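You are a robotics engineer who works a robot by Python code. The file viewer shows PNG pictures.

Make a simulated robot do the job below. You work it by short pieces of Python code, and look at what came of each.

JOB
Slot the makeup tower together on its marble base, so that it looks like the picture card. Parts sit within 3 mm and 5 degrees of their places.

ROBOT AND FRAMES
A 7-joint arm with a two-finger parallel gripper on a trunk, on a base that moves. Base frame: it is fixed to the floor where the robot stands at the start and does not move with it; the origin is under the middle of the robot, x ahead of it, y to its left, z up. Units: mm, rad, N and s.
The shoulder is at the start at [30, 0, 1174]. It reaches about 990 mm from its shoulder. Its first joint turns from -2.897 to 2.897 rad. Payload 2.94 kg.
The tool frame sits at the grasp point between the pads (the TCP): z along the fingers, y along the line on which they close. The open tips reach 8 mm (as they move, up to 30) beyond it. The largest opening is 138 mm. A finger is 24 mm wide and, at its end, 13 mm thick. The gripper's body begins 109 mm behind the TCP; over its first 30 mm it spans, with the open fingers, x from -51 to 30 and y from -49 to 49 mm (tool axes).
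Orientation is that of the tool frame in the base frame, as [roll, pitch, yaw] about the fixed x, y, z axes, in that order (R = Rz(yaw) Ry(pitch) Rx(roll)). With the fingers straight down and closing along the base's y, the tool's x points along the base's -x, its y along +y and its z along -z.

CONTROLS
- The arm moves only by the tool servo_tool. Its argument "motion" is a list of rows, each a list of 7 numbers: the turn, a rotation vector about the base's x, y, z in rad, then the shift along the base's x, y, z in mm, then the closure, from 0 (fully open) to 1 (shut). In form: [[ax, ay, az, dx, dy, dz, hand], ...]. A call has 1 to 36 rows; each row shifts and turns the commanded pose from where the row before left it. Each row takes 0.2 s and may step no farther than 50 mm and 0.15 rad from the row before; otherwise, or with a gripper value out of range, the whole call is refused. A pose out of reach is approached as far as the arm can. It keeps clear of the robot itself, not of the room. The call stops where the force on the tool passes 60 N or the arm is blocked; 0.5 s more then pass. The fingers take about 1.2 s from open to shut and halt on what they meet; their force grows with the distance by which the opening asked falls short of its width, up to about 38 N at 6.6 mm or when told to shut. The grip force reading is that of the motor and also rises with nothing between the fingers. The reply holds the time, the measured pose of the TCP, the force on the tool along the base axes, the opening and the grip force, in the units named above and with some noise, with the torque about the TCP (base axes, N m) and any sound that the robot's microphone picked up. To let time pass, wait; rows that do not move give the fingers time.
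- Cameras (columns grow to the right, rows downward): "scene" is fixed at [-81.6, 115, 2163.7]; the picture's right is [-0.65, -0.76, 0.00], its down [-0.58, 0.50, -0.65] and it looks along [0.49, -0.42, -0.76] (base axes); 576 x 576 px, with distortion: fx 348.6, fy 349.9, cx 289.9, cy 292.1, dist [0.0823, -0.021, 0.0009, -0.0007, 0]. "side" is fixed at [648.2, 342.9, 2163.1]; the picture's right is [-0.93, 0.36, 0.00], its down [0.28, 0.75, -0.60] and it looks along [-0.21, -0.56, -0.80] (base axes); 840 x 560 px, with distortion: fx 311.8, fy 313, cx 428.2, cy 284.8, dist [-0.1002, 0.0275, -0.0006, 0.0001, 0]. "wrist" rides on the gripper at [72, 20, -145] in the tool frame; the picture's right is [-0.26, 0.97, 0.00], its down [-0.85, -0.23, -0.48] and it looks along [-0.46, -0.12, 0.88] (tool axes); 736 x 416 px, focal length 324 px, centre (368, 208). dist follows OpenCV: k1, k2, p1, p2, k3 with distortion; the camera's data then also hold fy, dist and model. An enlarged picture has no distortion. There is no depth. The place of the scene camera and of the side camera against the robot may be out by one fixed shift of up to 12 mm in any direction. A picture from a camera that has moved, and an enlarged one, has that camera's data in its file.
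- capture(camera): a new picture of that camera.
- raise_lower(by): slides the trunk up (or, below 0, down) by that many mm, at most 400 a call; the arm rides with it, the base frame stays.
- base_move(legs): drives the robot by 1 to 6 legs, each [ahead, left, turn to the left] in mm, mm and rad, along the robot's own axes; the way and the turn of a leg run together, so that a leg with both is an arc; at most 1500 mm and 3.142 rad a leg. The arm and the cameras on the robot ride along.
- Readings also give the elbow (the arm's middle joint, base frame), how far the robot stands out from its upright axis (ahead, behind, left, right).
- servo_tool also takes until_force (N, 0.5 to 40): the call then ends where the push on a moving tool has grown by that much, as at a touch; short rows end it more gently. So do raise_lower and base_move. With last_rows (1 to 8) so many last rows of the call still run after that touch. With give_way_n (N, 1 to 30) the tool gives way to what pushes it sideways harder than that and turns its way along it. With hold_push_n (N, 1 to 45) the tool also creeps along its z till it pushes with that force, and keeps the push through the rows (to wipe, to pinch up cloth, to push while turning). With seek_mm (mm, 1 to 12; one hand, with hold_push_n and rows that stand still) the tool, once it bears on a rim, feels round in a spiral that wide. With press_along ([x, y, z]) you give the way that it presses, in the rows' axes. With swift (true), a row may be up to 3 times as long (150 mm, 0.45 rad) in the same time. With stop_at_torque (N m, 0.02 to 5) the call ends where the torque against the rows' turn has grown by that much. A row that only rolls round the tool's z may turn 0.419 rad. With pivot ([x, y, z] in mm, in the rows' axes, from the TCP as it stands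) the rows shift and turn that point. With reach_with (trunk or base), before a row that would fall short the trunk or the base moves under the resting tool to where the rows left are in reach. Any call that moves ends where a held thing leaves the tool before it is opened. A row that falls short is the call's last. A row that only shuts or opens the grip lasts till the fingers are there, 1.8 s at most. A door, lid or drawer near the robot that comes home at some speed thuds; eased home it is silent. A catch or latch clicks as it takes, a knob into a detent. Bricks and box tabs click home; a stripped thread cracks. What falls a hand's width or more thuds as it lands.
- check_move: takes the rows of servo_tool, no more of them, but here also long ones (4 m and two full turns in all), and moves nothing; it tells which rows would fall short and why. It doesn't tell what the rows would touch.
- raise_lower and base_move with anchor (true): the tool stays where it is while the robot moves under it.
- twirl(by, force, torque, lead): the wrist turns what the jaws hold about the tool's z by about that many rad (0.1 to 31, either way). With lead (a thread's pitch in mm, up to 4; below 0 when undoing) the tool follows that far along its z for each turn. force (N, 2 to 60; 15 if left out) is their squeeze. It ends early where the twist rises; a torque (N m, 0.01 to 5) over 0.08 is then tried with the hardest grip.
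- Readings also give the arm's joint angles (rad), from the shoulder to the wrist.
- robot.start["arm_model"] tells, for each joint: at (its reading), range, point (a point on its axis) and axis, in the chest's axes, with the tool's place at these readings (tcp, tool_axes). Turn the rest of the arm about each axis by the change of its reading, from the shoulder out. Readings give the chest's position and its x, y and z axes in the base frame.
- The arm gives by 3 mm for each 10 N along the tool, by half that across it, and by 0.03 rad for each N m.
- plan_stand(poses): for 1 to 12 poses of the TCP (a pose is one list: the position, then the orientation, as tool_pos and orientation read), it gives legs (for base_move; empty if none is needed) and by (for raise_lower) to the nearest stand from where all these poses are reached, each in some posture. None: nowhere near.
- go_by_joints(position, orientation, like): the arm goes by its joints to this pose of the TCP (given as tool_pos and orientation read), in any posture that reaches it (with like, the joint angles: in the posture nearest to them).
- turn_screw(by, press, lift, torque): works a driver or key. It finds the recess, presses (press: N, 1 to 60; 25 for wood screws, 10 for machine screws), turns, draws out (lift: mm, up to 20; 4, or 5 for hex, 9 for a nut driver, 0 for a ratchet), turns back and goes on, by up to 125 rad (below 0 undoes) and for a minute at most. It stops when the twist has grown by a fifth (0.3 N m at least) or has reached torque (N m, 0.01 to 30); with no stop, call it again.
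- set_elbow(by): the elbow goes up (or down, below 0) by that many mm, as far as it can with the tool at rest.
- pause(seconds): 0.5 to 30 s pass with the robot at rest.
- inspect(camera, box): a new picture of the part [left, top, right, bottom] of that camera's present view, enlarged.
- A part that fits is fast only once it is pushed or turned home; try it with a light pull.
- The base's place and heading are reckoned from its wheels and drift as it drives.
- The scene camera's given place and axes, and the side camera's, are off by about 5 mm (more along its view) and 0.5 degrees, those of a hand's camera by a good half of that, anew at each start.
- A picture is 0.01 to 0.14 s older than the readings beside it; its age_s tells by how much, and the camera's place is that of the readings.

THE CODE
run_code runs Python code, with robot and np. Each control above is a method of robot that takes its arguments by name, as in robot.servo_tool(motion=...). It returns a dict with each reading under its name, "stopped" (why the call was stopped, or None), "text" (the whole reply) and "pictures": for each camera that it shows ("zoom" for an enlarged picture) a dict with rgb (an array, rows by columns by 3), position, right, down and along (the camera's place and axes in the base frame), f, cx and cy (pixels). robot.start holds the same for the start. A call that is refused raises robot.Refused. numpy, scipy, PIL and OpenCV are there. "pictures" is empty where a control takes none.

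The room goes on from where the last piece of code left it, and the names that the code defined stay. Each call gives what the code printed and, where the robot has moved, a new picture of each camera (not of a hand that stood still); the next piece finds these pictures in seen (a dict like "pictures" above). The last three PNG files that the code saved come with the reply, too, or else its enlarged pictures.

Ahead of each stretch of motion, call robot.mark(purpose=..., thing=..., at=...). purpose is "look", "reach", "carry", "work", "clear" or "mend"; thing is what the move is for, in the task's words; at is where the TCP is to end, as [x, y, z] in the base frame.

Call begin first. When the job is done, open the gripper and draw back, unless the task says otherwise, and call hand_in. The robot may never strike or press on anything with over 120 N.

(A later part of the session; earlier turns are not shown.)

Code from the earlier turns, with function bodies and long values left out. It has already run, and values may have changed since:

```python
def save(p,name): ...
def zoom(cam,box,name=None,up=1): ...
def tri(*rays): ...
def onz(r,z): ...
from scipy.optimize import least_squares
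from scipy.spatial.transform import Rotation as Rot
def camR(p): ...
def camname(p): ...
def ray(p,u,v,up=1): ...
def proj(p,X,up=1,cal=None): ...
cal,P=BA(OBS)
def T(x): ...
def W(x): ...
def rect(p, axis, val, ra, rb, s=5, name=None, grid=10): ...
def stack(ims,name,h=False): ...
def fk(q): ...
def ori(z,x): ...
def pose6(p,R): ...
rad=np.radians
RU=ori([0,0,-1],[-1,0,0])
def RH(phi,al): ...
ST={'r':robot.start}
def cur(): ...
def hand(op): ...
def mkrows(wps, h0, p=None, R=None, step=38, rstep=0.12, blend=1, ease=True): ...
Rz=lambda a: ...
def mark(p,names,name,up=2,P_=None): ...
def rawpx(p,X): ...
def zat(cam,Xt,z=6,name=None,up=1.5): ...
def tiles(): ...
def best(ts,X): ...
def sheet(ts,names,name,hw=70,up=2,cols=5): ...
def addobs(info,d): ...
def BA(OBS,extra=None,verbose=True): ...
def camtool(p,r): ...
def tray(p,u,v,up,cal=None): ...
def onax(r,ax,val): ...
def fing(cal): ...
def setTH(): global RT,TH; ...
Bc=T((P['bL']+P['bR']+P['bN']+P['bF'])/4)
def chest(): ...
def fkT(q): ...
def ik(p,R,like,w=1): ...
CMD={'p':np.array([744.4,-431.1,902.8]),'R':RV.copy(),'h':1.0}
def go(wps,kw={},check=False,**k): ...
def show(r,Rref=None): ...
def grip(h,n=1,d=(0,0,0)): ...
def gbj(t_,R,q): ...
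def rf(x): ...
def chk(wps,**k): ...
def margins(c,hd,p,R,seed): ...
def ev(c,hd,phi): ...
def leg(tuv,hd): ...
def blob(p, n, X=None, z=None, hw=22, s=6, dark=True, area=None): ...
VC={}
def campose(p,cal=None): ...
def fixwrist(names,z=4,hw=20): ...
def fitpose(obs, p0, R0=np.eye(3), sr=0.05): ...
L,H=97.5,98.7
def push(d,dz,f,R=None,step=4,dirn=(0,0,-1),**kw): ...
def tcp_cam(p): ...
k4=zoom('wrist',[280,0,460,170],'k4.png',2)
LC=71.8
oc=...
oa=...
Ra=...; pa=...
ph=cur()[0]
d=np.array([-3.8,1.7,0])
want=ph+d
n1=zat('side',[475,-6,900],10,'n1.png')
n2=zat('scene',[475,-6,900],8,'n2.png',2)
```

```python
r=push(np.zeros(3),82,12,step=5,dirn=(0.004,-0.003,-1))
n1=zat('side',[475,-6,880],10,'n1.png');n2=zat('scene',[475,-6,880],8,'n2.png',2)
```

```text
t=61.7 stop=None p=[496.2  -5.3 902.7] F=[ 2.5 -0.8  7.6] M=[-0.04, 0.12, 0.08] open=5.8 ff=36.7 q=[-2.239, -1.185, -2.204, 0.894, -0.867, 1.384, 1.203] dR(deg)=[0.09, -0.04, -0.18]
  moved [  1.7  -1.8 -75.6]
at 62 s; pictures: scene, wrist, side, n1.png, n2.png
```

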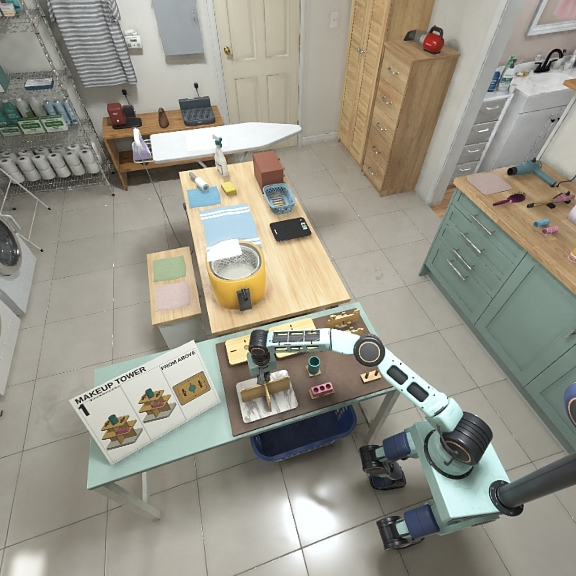

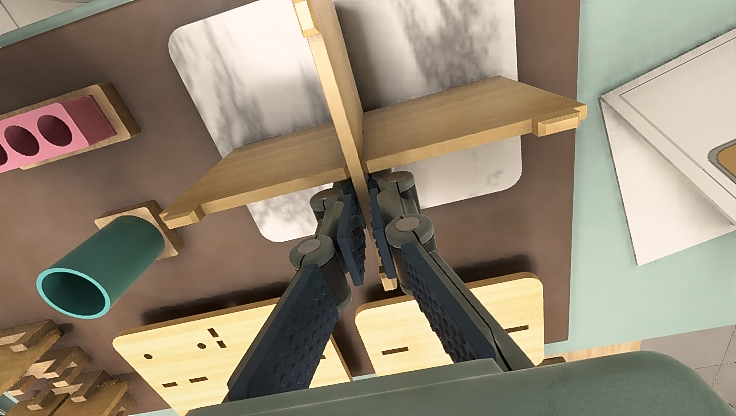

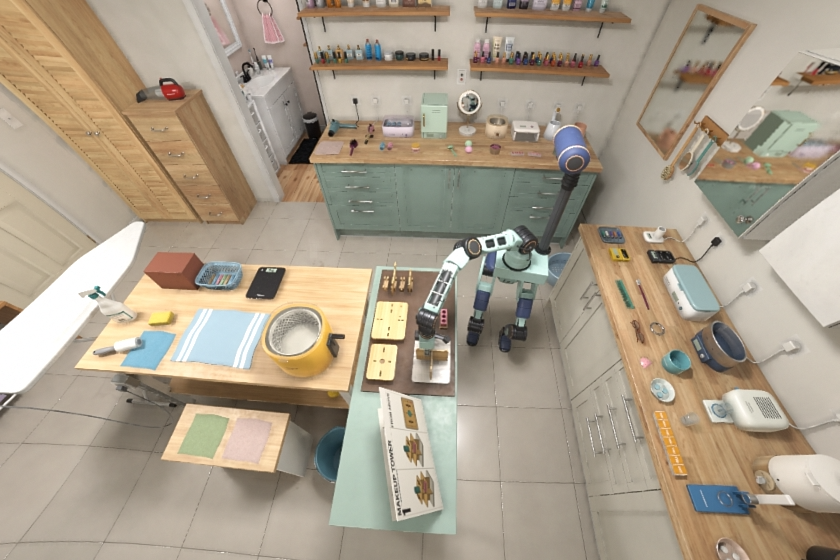

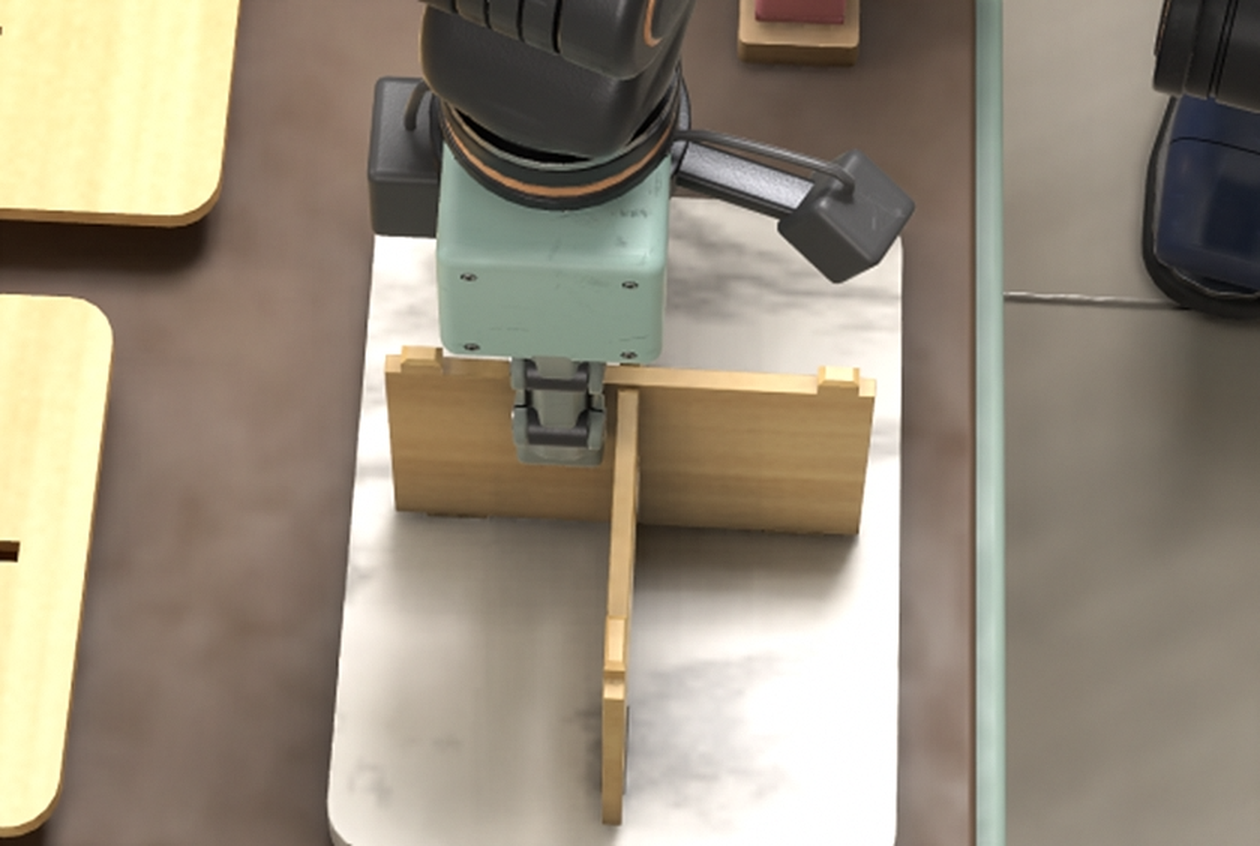

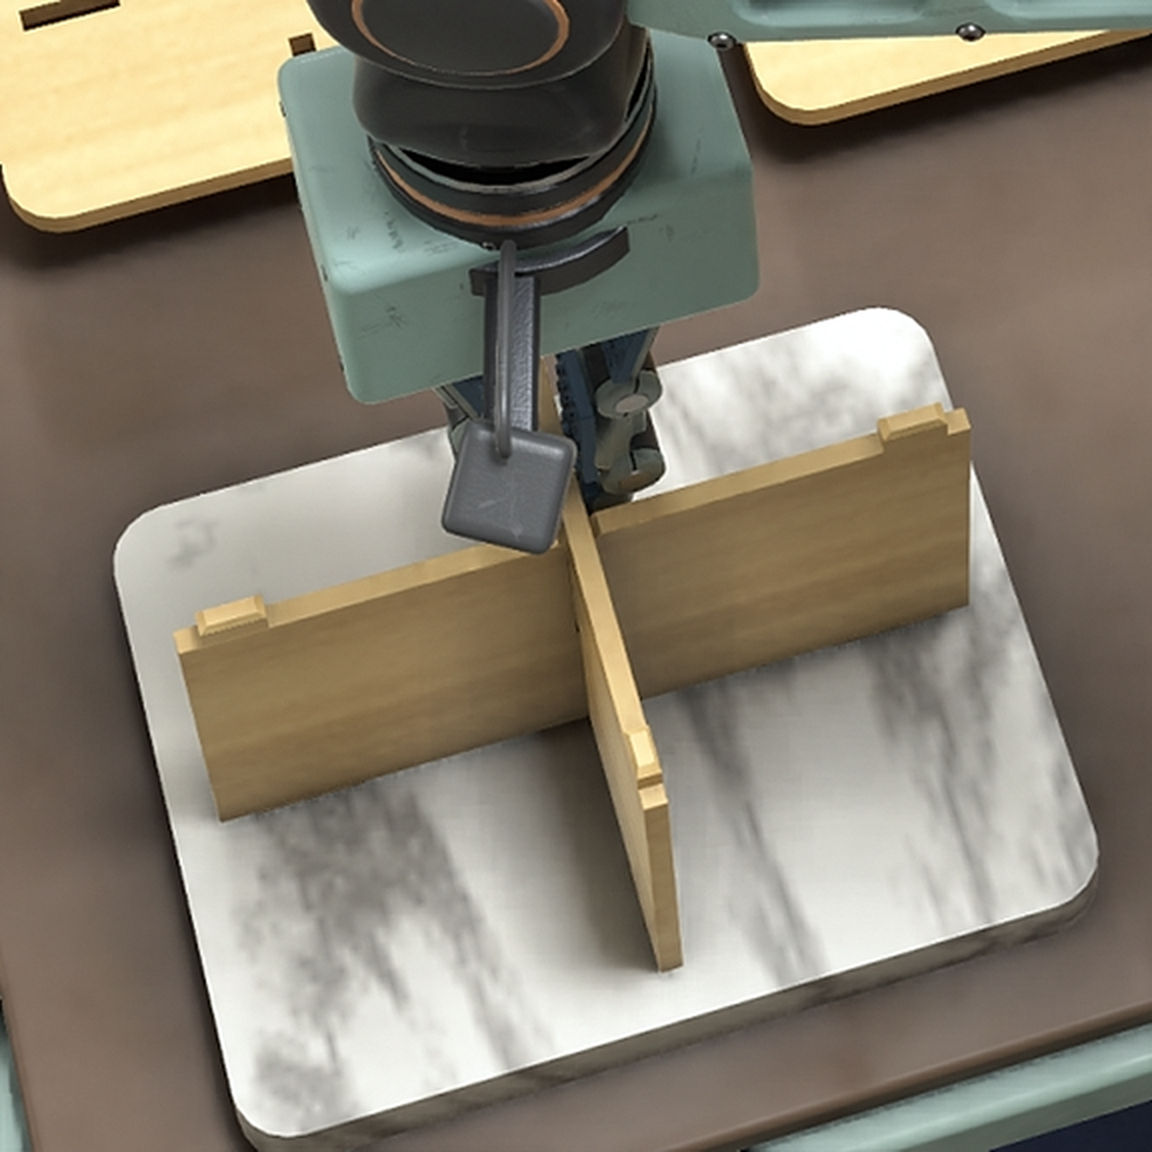

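```python
oc=[([LC,3,H],n1,385,371,1.5),([-LC,3,H],n1,876,396,1.5),([LC,3,0],n1,396,511,1.5),([-LC,3,0],n1,859,534,1.5),
([-LC,3,H],n2,642,811,2),([-LC,-3,H],n2,667,804,2),([-LC,3,0],n2,659,971,2),([-LC,-3,0],n2,682,965,2),([-61,0,H+7.5],n2,642,749,2)]
pcC,RcC=fitpose(oc,Bc)
def boxpts(lo,hi,s=5):
    g=[np.linspace(a,b,max(2,int((b-a)/s)+1)) for a,b in zip(lo,hi)];return np.stack(np.meshgrid(*g),-1).reshape(-1,3)
def cylpts(c,r_,z0,z1):
    return np.array([[c[0]+r_*np.cos(a),c[1]+r_*np.sin(a),z] for a in np.linspace(0,6.28,20) for z in np.linspace(z0,z1,12)])
Mc=T(np.mean([P[k] for k in ['mL','mR','mF','mN']],0));cupc=T(P['cup']);hc=T(P['h2']);p1=T(P['p1']);p2=T(P['p2']);Tc=T(P['tC']);print(Mc,cupc,hc,p1,p2,Tc)
OBST={'cup':cylpts(cupc,26,797,879),'cupblock':boxpts(cupc*[1,1,0]+[-29,-29,797],cupc*[1,1,0]+[29,29,812]),'holder':boxpts(hc*[1,1,0]+[-20,-50,797],hc*[1,1,0]+[20,50,837]),
'pin1':cylpts(p1,6,815,855),'pin2':cylpts(p2,6,815,855),'pinblock':boxpts([407,-487,797],[443,-405,816]),'D':boxpts([606.7,-485,805],[613,-377,894]),'Drack':boxpts([595,-470,797],[625,-392,829]),
'B':boxpts([688,-508,805],[703,-353,916]),'A':boxpts([472,-104,813],[478,92,920]),'C':boxpts([403,-9,813],[547,-3,920]),'marble':boxpts([390,-116,812],[561,103,813],8),'mat':boxpts([357,-580,796],[780,-100,796.5],6)}
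def dbox(X,lo,hi): return np.linalg.norm(np.maximum(np.maximum(np.array(lo)-X,X-np.array(hi)),0),axis=1).min()
def clear(p,R,op,obst=None):
    out={}
    for k,X in (obst or OBST).items():
        X=(X-p)@R;Y=X.copy();Y[:,1]=np.abs(Y[:,1])
        ds={'tip':dbox(Y,[-12,op/2,-11],[12,op/2+14,28]),'fing':dbox(Y,[-14.5,op/2,-58],[14.5,op/2+22,-4]),'prox':dbox(Y,[-14.5,0,-109],[14.5,max(38,op/2+22),-58]),'body':dbox(X,[-30,-49,-168],[30,49,-109]),'box':dbox(X,[-51,-17,-168],[-30,17,-109]),
            'cam':np.linalg.norm(X-[78,22,-158],axis=1).min()-23,'flange':dbox(X,[0,0,-260],[0,0,-168])-34,'j6':np.linalg.norm(X-[0,0,-272],axis=1).min()-48}
        b=min(ds,key=ds.get);out[k]=(round(float(ds[b]),1),b)
    return out
def RL(phi,al): return RH(phi,al)@np.diag([-1,-1,1])
corner=Mc+[-80.3,-104.4,-4]
for phi in [50,54,58]:
    d=np.array([np.cos(rad(phi)),np.sin(rad(phi)),0]);gM=corner+[4.4,4.4,0]+6*d;gM[2]=833.5;R_=RL(phi,12.5)
    for back in [0,25,50]:
        print(phi,back,{k:v for k,v in clear(gM-back*R_[:,2],R_,25).items() if v[0]<25})
    pl=gM+(Bc-Mc)*[1,1,0];pl[2]=916
    for k,p_,RR in [('pick',gM,R_),('pre',gM-50*R_[:,2],R_),('pl',pl,RL(phi,0)),('out',pl+[-42,0,0],RL(phi,0))]:
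        q,e,m,pts=margins(chest()[0],80.3,p_,RR,np.array([-1.3,-1.3,-2.4,2.2,-.3,-1.5,.8]));print('    ',k,q.round(2).tolist(),round(e,1),round(m,2),pts[5])
```

```text
pos [474.62, -6.12, 814.61] rot deg [0.17, -0.1, -0.19] res [0.3, 0.0, 0.6, 0.6, 0.6, 0.8, 0.5, 0.4, 1.2]
[ 689.6 -196.2  833. ] [ 524.5 -226.3  878.8] [ 424.8 -226.5  836.7] [ 424.6 -423.7  854.8] [ 424.5 -467.6  854.8] [699.6  23.6 833. ]
50 0 {'pin2': (-0.4, 'j6'), 'D': (16.2, 'box'), 'Drack': (14.8, 'box'), 'mat': (4.3, 'fing')}
50 25 {'pin2': (11.0, 'j6'), 'mat': (9.6, 'fing')}
50 50 {'pin2': (11.2, 'flange'), 'pinblock': (18.8, 'body'), 'mat': (15.0, 'fing')}
     pick [-1.09, -1.34, -2.41, 1.99, -1.06, -0.73, 1.15] 0.0 0.12 [ 105.7 -382.4 -210.1]
     pre [-0.94, -1.32, -2.4, 2.11, -1.14, -0.71, 1.14] 0.0 0.15 [  63.6 -357.8 -199.3]
     pl [-1.75, -1.33, -2.43, 2.41, -0.49, -1.63, 0.73] 0.0 0.14 [ 251.  -135.7 -186.5]
     out [-1.85, -1.36, -2.44, 2.47, -0.46, -1.78, 0.7] 0.0 0.1 [ 244.   -94.4 -186.5]
54 0 {'pin2': (12.3, 'j6'), 'D': (8.8, 'box'), 'Drack': (11.8, 'box'), 'mat': (4.2, 'fing')}
54 25 {'pin2': (22.9, 'j6'), 'D': (23.0, 'box'), 'Drack': (23.1, 'box'), 'mat': (9.6, 'fing')}
54 50 {'pin1': (24.7, 'cam'), 'pin2': (23.6, 'flange'), 'mat': (15.0, 'fing')}
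     pick [-1.07, -1.34, -2.41, 1.95, -1.22, -0.68, 1.28] 0.0 0.12 [  97.1 -398.4 -210.1]
     pre [-0.93, -1.32, -2.39, 2.05, -1.31, -0.66, 1.29] 0.0 0.15 [  53.4 -376.8 -199.3]
     pl [-1.68, -1.33, -2.43, 2.4, -0.58, -1.52, 0.74] 0.0 0.14 [ 242.2 -152.1 -186.5]
     out [-1.78, -1.35, -2.45, 2.47, -0.55, -1.67, 0.7] 0.0 0.1 [ 235.2 -110.7 -186.5]
58 0 {'D': (2.3, 'box'), 'Drack': (11.5, 'box'), 'mat': (4.2, 'fing')}
58 25 {'D': (14.2, 'box'), 'Drack': (18.1, 'box'), 'mat': (9.6, 'fing')}
58 50 {'pin1': (24.7, 'cam'), 'D': (22.4, 'fing'), 'Drack': (20.4, 'fing'), 'mat': (15.0, 'fing')}
     pick [-1.07, -1.35, -2.41, 1.9, -1.39, -0.65, 1.43] 0.0 0.12 [  89.7 -414.9 -210.1]
     pre [-0.92, -1.32, -2.39, 1.99, -1.51, -0.63, 1.46] 0.0 0.14 [  44.5 -396.4 -199.3]
     pl [-1.62, -1.32, -2.43, 2.39, -0.67, -1.41, 0.76] 0.0 0.14 [ 234.6 -169.  -186.5]
     out [-1.71, -1.35, -2.45, 2.47, -0.64, -1.56, 0.7] 0.0 0.1 [ 227.5 -127.6 -186.5]
at 62 s; pictures: none, as the robot has not moved
```

```python
phi=53.5;dM=np.array([np.cos(rad(phi)),np.sin(rad(phi)),0]);gM=corner+[4.4,4.4,0]+6*dM;gM[2]=833.5;RM=RL(phi,12.5);RM0=RL(phi,0)
plM=gM+(Bc-Mc)*[1,1,0];plM[2]=916;H25=hand(25)
p=CMD['p'];pre=gM-52*RM[:,2]
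wpsM=[(p+[0,0,60],RU,H25,25),([515,-70,1010],ori([.05,.25,-1],[-1,.1,0]),H25),([570,-270,1000],RL(65,45),H25),(pre+[0,0,90],RL(phi,16),H25),(pre+[0,0,8],RM,H25,20)]
def sim(wps,q=None,every=2,op=25):
    rows=mkrows(wps,CMD['h'],p=CMD['p'],R=CMD['R']);p,R=CMD['p'].copy(),CMD['R'];q=np.array(ST['r']['joint angles']) if q is None else q
    for i,x in enumerate(rows):
        p=p+T(x[3:6]);R=Rot.from_rotvec(T(x[:3])).as_matrix()@R;q,e=ik(p,R,q,3)
        c=clear(p,R,op);b=min(c,key=lambda k:c[k][0])
        if i%every==0 or i==len(rows)-1:print(i,p,q.round(2).tolist(),round(e,1),b,c[b])
    return q
sim(wpsM)
chk(wpsM)
chain=[w[:3] for w in wpsM]+[(gM,RM,H25),(gM+[0,0,110],RM0,H25),(plM+[0,0,28],RM0,H25),(plM,RM0,H25),(plM-42*dM,RM0,H25),(plM-42*dM+[0,0,100],RM0,H25)]
chk(chain,step=60,rstep=.2,ease=False);
```

```text
0 [494.   -4.5 911.3] [-2.24, -1.18, -2.2, 0.89, -0.86, 1.4, 1.2] 0.0 A (1.4, 'fing')
2 [494.7  -6.5 960.5] [-2.24, -1.12, -2.17, 0.86, -0.84, 1.47, 1.18] 0.0 A (13.2, 'tip')
4 [ 513.   -63.8 1005.2] [-1.87, -0.92, -2.04, 1.29, -0.76, 1.17, 1.26] 0.0 A (56.2, 'tip')
6 [ 532.7 -134.5 1006.8] [-1.5, -0.83, -1.94, 1.62, -0.72, 0.85, 1.29] 0.0 A (76.2, 'tip')
8 [ 552.6 -206.7 1003.2] [-1.16, -0.84, -1.84, 1.86, -0.71, 0.58, 1.25] 0.0 cup (85.8, 'tip')
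10 [ 570.9 -273.3  996.5] [-0.89, -0.94, -1.78, 2.01, -0.74, 0.36, 1.18] 0.0 cup (84.1, 'tip')
12 [ 578.3 -300.4  968.1] [-0.78, -1.06, -1.89, 2.14, -0.82, 0.02, 1.12] 0.0 cup (72.9, 'tip')
14 [ 585.7 -327.5  939.7] [-0.69, -1.28, -1.98, 2.19, -0.95, -0.22, 1.01] 0.0 D (35.9, 'fing')
16 [ 587.  -332.2  902.1] [-0.67, -1.45, -2.04, 2.15, -1.07, -0.25, 0.97] 0.0 D (28.0, 'fing')
18 [ 587.  -332.2  862.6] [-0.74, -1.47, -2.18, 2.09, -1.28, -0.39, 1.13] 0.0 D (28.0, 'fing')
19 [ 587.  -332.2  852.8] [-0.76, -1.47, -2.22, 2.07, -1.32, -0.44, 1.16] 0.0 mat (23.4, 'fing')
20 every row is in reach
21 would fall short: row 20, 21 (row 20: joint 4 at its end (1 is at the shoulder); short by 6.0 mm and 0.0 rad; the last pose is in reach with the trunk moved by 100.0 mm; with reach_with the robot looks for a place from which the rows are in reach)
at 62 s; pictures: scene, wrist, side
```

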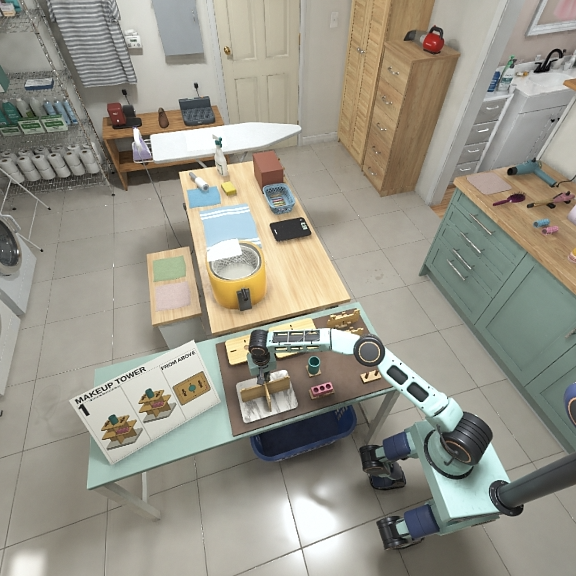

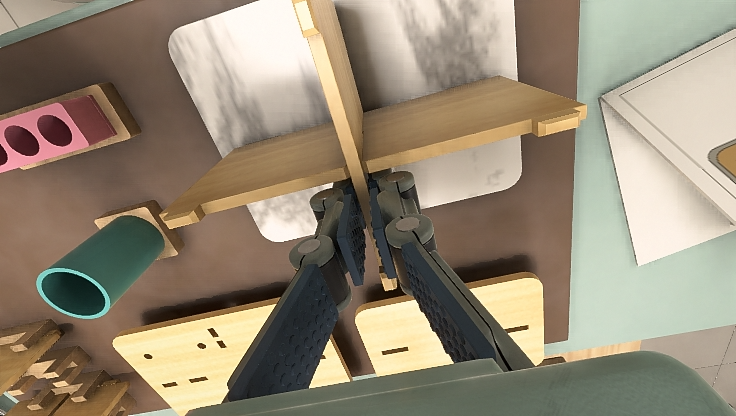

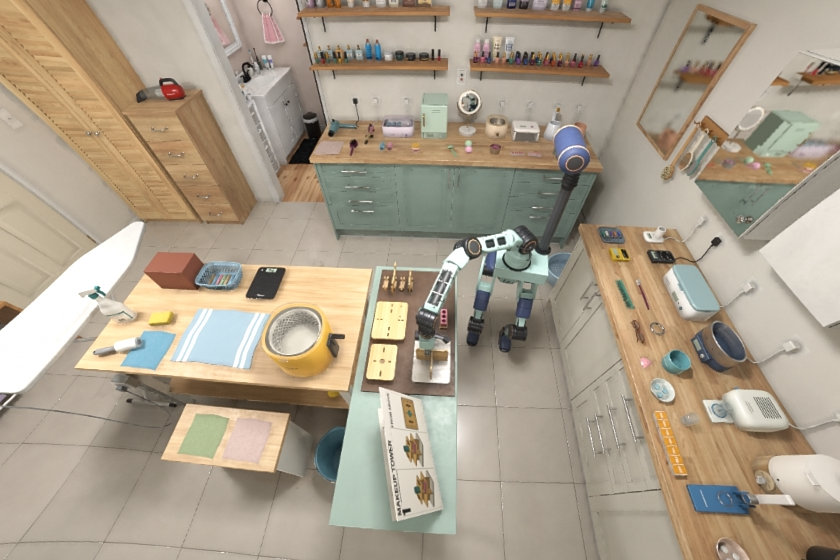

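```python
robot.mark(purpose='clear',thing='short lower panel',at=list(W(CMD['p']+[0,0,60])))
d_=np.array([1.0,0,2.5])
r=show(robot.servo_tool(motion=[[0,0,0]+list(W(d_))+[1],[0,0,0,0,0,0,H25]]));CMD['p']=CMD['p']+d_;CMD['h']=H25
wpsM[0]=(CMD['p']+[3,0,60],RU,H25,25)
robot.mark(purpose='reach',thing='middle shelf',at=list(W(gM)))
r=go(wpsM,check=True)
OI=fixwrist(['mR','mR2','mF','mh1','mh2','mN','mL2','mL'],z=4,hw=22)
n1=zat('side',[560,-370,850],7,'n1.png');n2=zat('scene',[540,-390,850],5,'n2.png',2)
k4=robot.capture(camera='wrist')['pictures']['wrist'];print(tcp_cam(k4)[0],np.degrees(Rot.from_matrix(tcp_cam(k4)[1]@RM.T).as_rotvec()))
```

```text
t=62.4 stop=None p=[492.9  -3.4 900.4] F=[-0.6 -0.7 -0.6] M=[-0.03, -0.01, 0.01] open=24.8 ff=0.0 q=[-2.241, -1.187, -2.204, 0.894, -0.867, 1.382, 1.204]
t=66.8 stop=None p=[ 585.8 -330.6  851.1] F=[-0.3 -0.3 -0.4] M=[0.01, -0.01, 0.03] open=24.8 ff=0.1 q=[-0.771, -1.463, -2.229, 2.073, -1.325, -0.45, 1.168] dR(deg)=[0.03, 0.05, 0.18]
   meas-cmd [-1.3  1.6 -1.7]
mR not found
mR2 not found
mF not found
mh1 not found
mh2 not found
mN not found
mL2 not found
mL not found
Traceback (most recent call last):
  File "code47", line 7, in <module>
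    OI=fixwrist(['mR','mR2','mF','mh1','mh2','mN','mL2','mL'],z=4,hw=22)
  File "code37", line 18, in fixwrist
    s=least_squares(f,np.zeros(6),x_scale=[1,1,1,.003,.003,.003],loss='soft_l1');VC[key]=s.x;R=obs[0][1]['_R']
                                                                                               ~~~^^^
IndexError: list index out of range
at 67 s; pictures: scene, wrist, side, 302_zoom.png, 304_zoom.png, 306_zoom.png
```

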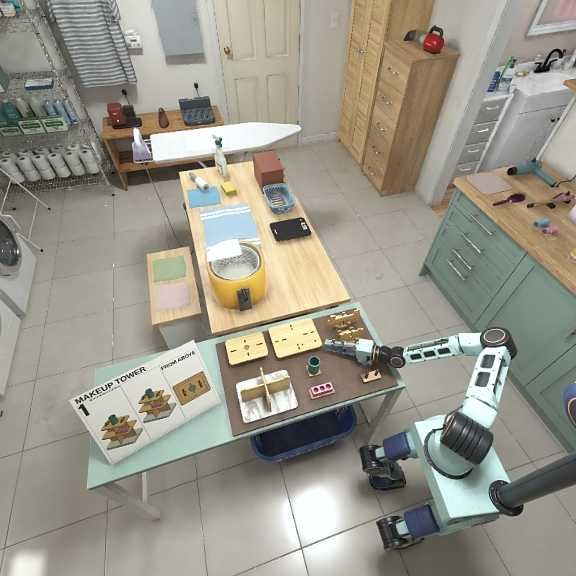

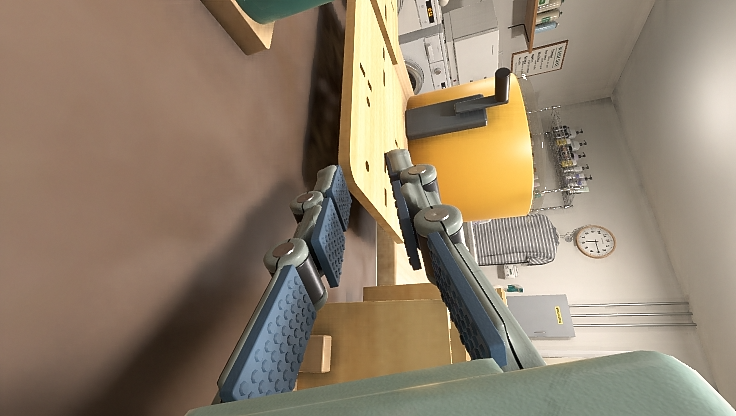

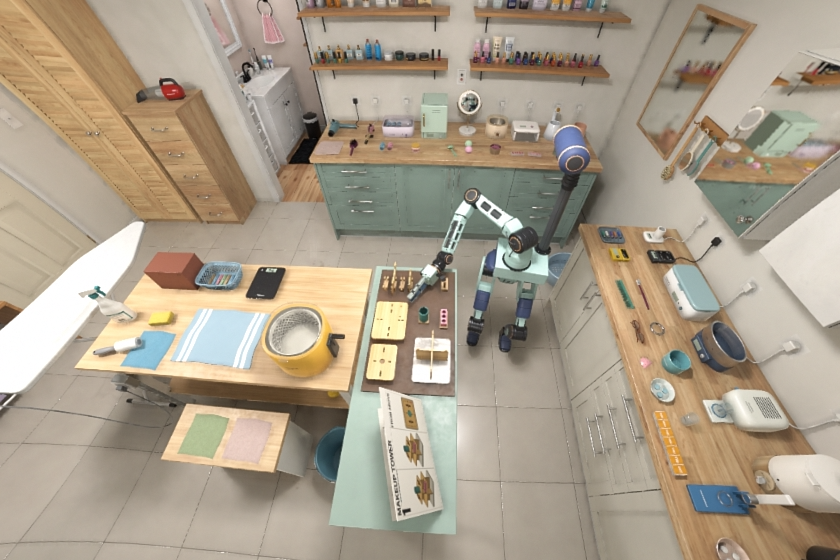

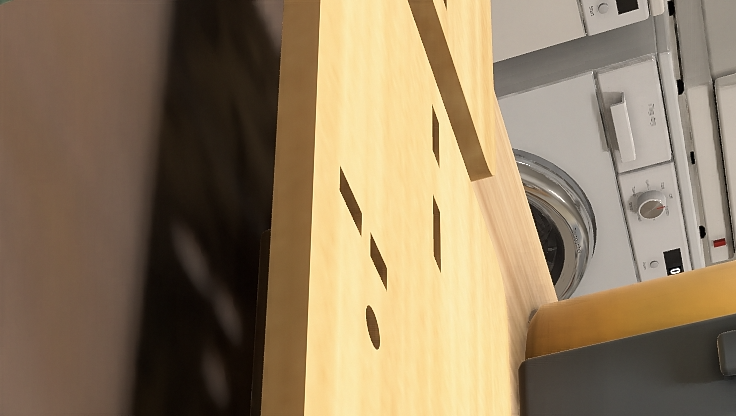

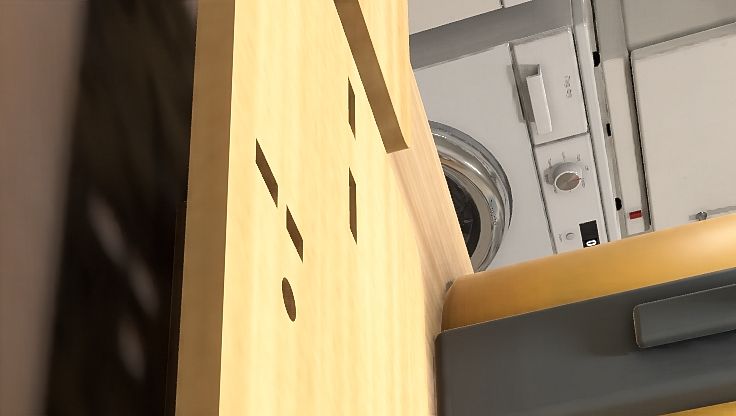

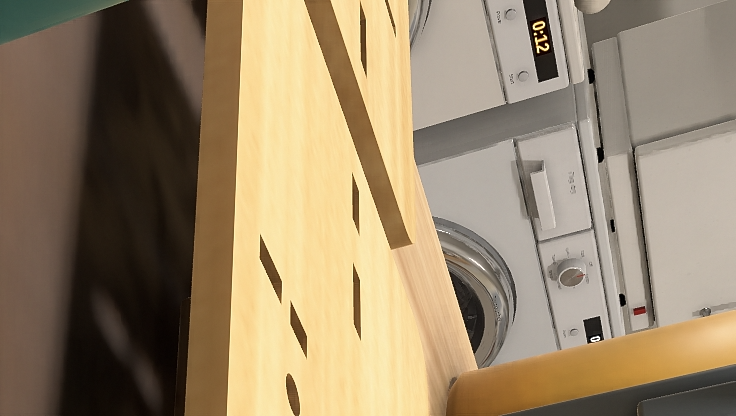

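```python
k4=zoom('wrist',[290,50,450,250]);mark(k4,['mR','mR2','mF','mh1','mh2','mN','mN2','mL2','mL','mF2'],'k4.png',2)
n1=zat('side',[560,-370,850],8,'n1.png');n2=zat('scene',[540,-390,850],6,'n2.png',2)
print(tcp_cam(k4)[0])
```

```text
2.08 times; it has an f, cx and cy of its own (416, 736, 3)
[ 586.8 -330.   850.3]
at 67 s; pictures: k4.png, n1.png, n2.png
```

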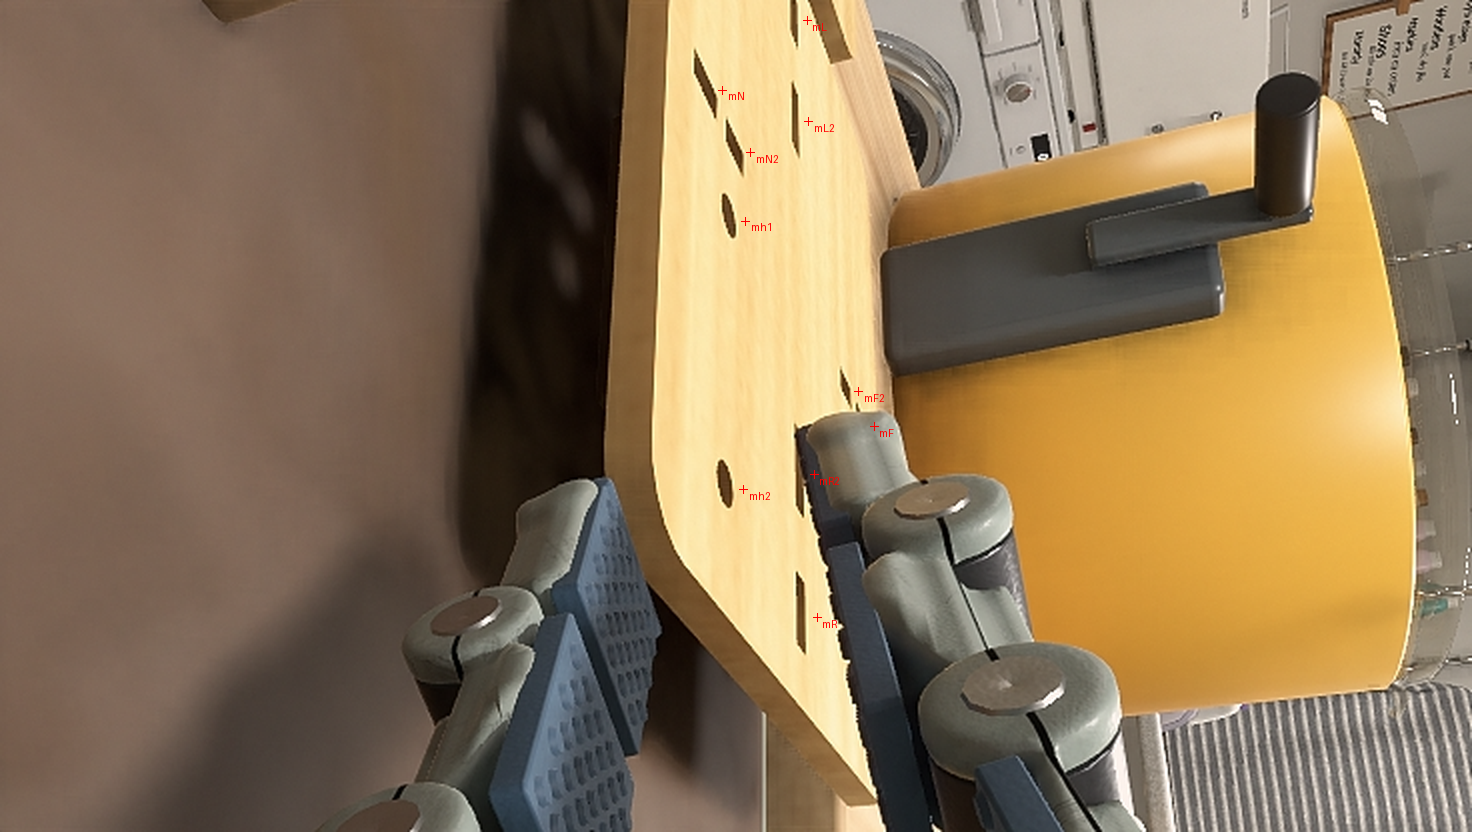

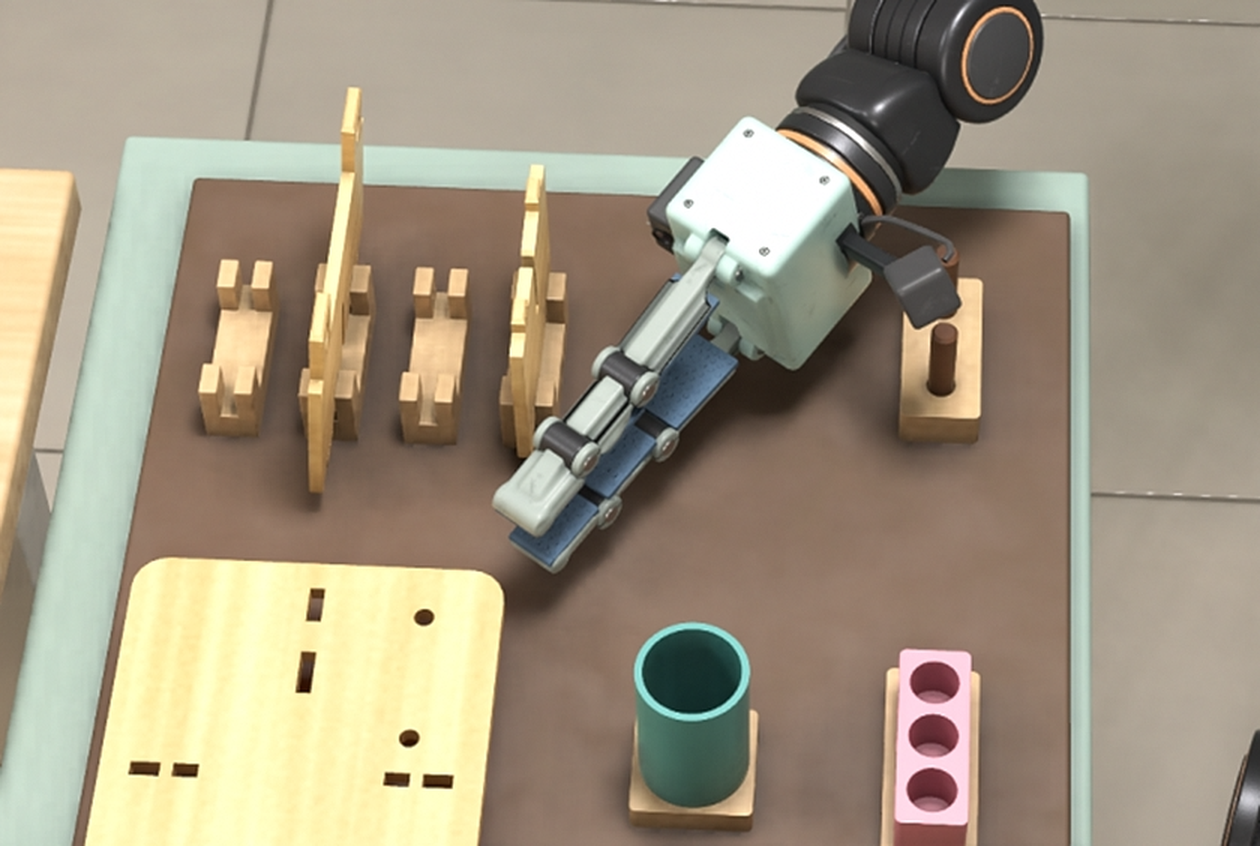

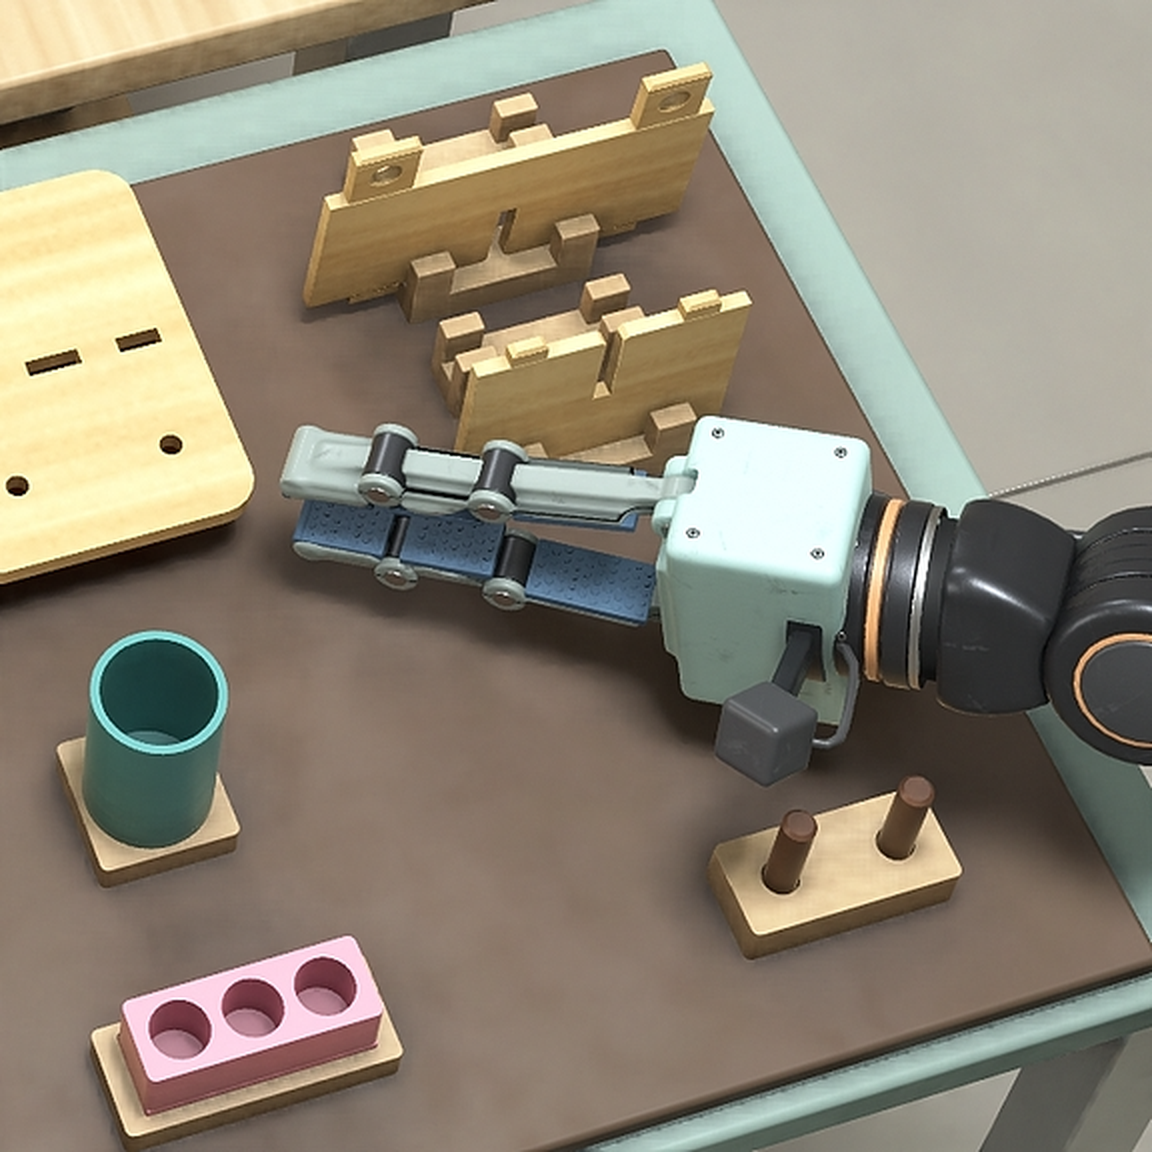

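```python
def pnp(obs):
    key=tuple(obs[0][1]['position'])
    def f(c):
        VC[key]=c;r=[]
        for n,p,u,v,up in obs:
            o,d=ray(p,u,v,up);r+=list(np.cross((P[n] if isinstance(n,str) else W(n))-o,d)/.15)
        return np.array(r+list(c[:3]/3)+list(c[3:]/.006))
    s=least_squares(f,np.zeros(6),x_scale=[1,1,1,.003,.003,.003],loss='soft_l1');VC[key]=s.x;R=obs[0][1]['_R']
    print('view corr',T(R@s.x[:3]).round(1),np.degrees(T(R@s.x[3:])).round(2).tolist(),'res',(np.linalg.norm(s.fun[:-6].reshape(-1,3),axis=1)*.15).round(2).tolist())
OI=[('mN',k4,705.5,84,2),('mN2',k4,734.5,148.5,2),('mh1',k4,729,216,2),('mh2',k4,725,484,2),('mL2',k4,796,119,2),('mR',k4,801,612,2),('mF2',k4,845.5,387,2)]
pnp(OI);tp,tR=tcp_cam(k4);print(tp,np.degrees(Rot.from_matrix(tR@RM.T).as_rotvec()).round(2).tolist(),'reported',cur()[0])
for nm,a,b in [('ku1',(589,463),(378,493)),('ku2',(648,391),(490,512)),('kl1',(611,515),(393,578)),('kl2',(669,447),(502,599)),('s1',(688,203),(718,433)),('s2',(748,133),(841,452)),('s3',(824,180),(818,553)),('s4',(765,251),(693,533))]:
    x,e=tri(ray(n1,*a,1.5),ray(n2,*b,2));print(nm,(T(x)-tp)@tR,T(x),round(e,2))
print([onax(tray(k4,u,v,2),0,14.5) for u,v in [(931,499),(1012,686),(465,615)]])
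```

```text
view corr [ 0.9 -1.2  3.2] [-0.05, -0.03, -0.02] res [0.24, 0.15, 0.05, 0.06, 0.31, 0.04, 0.18]
[ 587.7 -331.3  853.5] [-0.03, 0.02, 0.16] reported [ 585.8 -330.6  851.1]
ku1 [13.4 26.1 -9.8] [ 574.6 -326.5  881.2] 0.1
ku2 [ 13.1  26.3 -50.4] [ 551.3 -358.5  890.1] 0.26
kl1 [ 14.4 -25.7  -9.5] [ 567.3 -334.7  830.5] 0.24
kl2 [ 14.5 -26.6 -49.8] [ 543.8 -366.5  838.4] 0.36
s1 [ -20.8   46.5 -124.6] [ 538.3 -433.5  926. ] 0.13
s2 [ -21.    46.4 -166.6] [ 514.2 -466.7  935. ] 0.05
s3 [  21.    46.5 -166.7] [ 480.3 -441.8  935.1] 0.07
s4 [  21.7   47.2 -124.8] [ 504.  -408.3  926.7] 0.03
[array([ 14.5,  26.3, -10.2]), array([ 14.5,  27.2, -50.9]), array([ 14.5, -26.4, -10.3])]
at 67 s; pictures: none, as the robot has not moved
```

```python
off=CMD['p']-tp;print(off)
gMc=gM+off+[0,0,-.4]
r=go([(gMc-40*RM[:,2],RM,H25,8),(gMc,RM,H25,8)],kw=dict(until_force=4),check=True,ease=False)
k4=zoom('wrist',[290,0,450,250]);mark(k4,['mR','mR2','mF','mh1','mh2','mN','mN2','mL2','mL','mF2'],'k4.png',2)
n1=zat('side',[560,-370,850],8,'n1.png');n2=zat('scene',[540,-390,850],6,'n2.png',2)
```

```text
[-0.6 -0.9 -0.8]
t=69.5 stop=None p=[ 616.3 -291.1  830.9] F=[-0.3  1.1  0.1] M=[0.04, 0.02, -0.01] open=24.8 ff=0.0 q=[-1.0, -1.417, -2.33, 1.95, -1.225, -0.59, 1.21] dR(deg)=[-0.06, 0.12, 0.18]
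   meas-cmd [-0.3  1.2 -1.4]
1.66 times; it has an f, cx and cy of its own (416, 736, 3)
at 70 s; pictures: scene, wrist, side, k4.png, n1.png, n2.png
```

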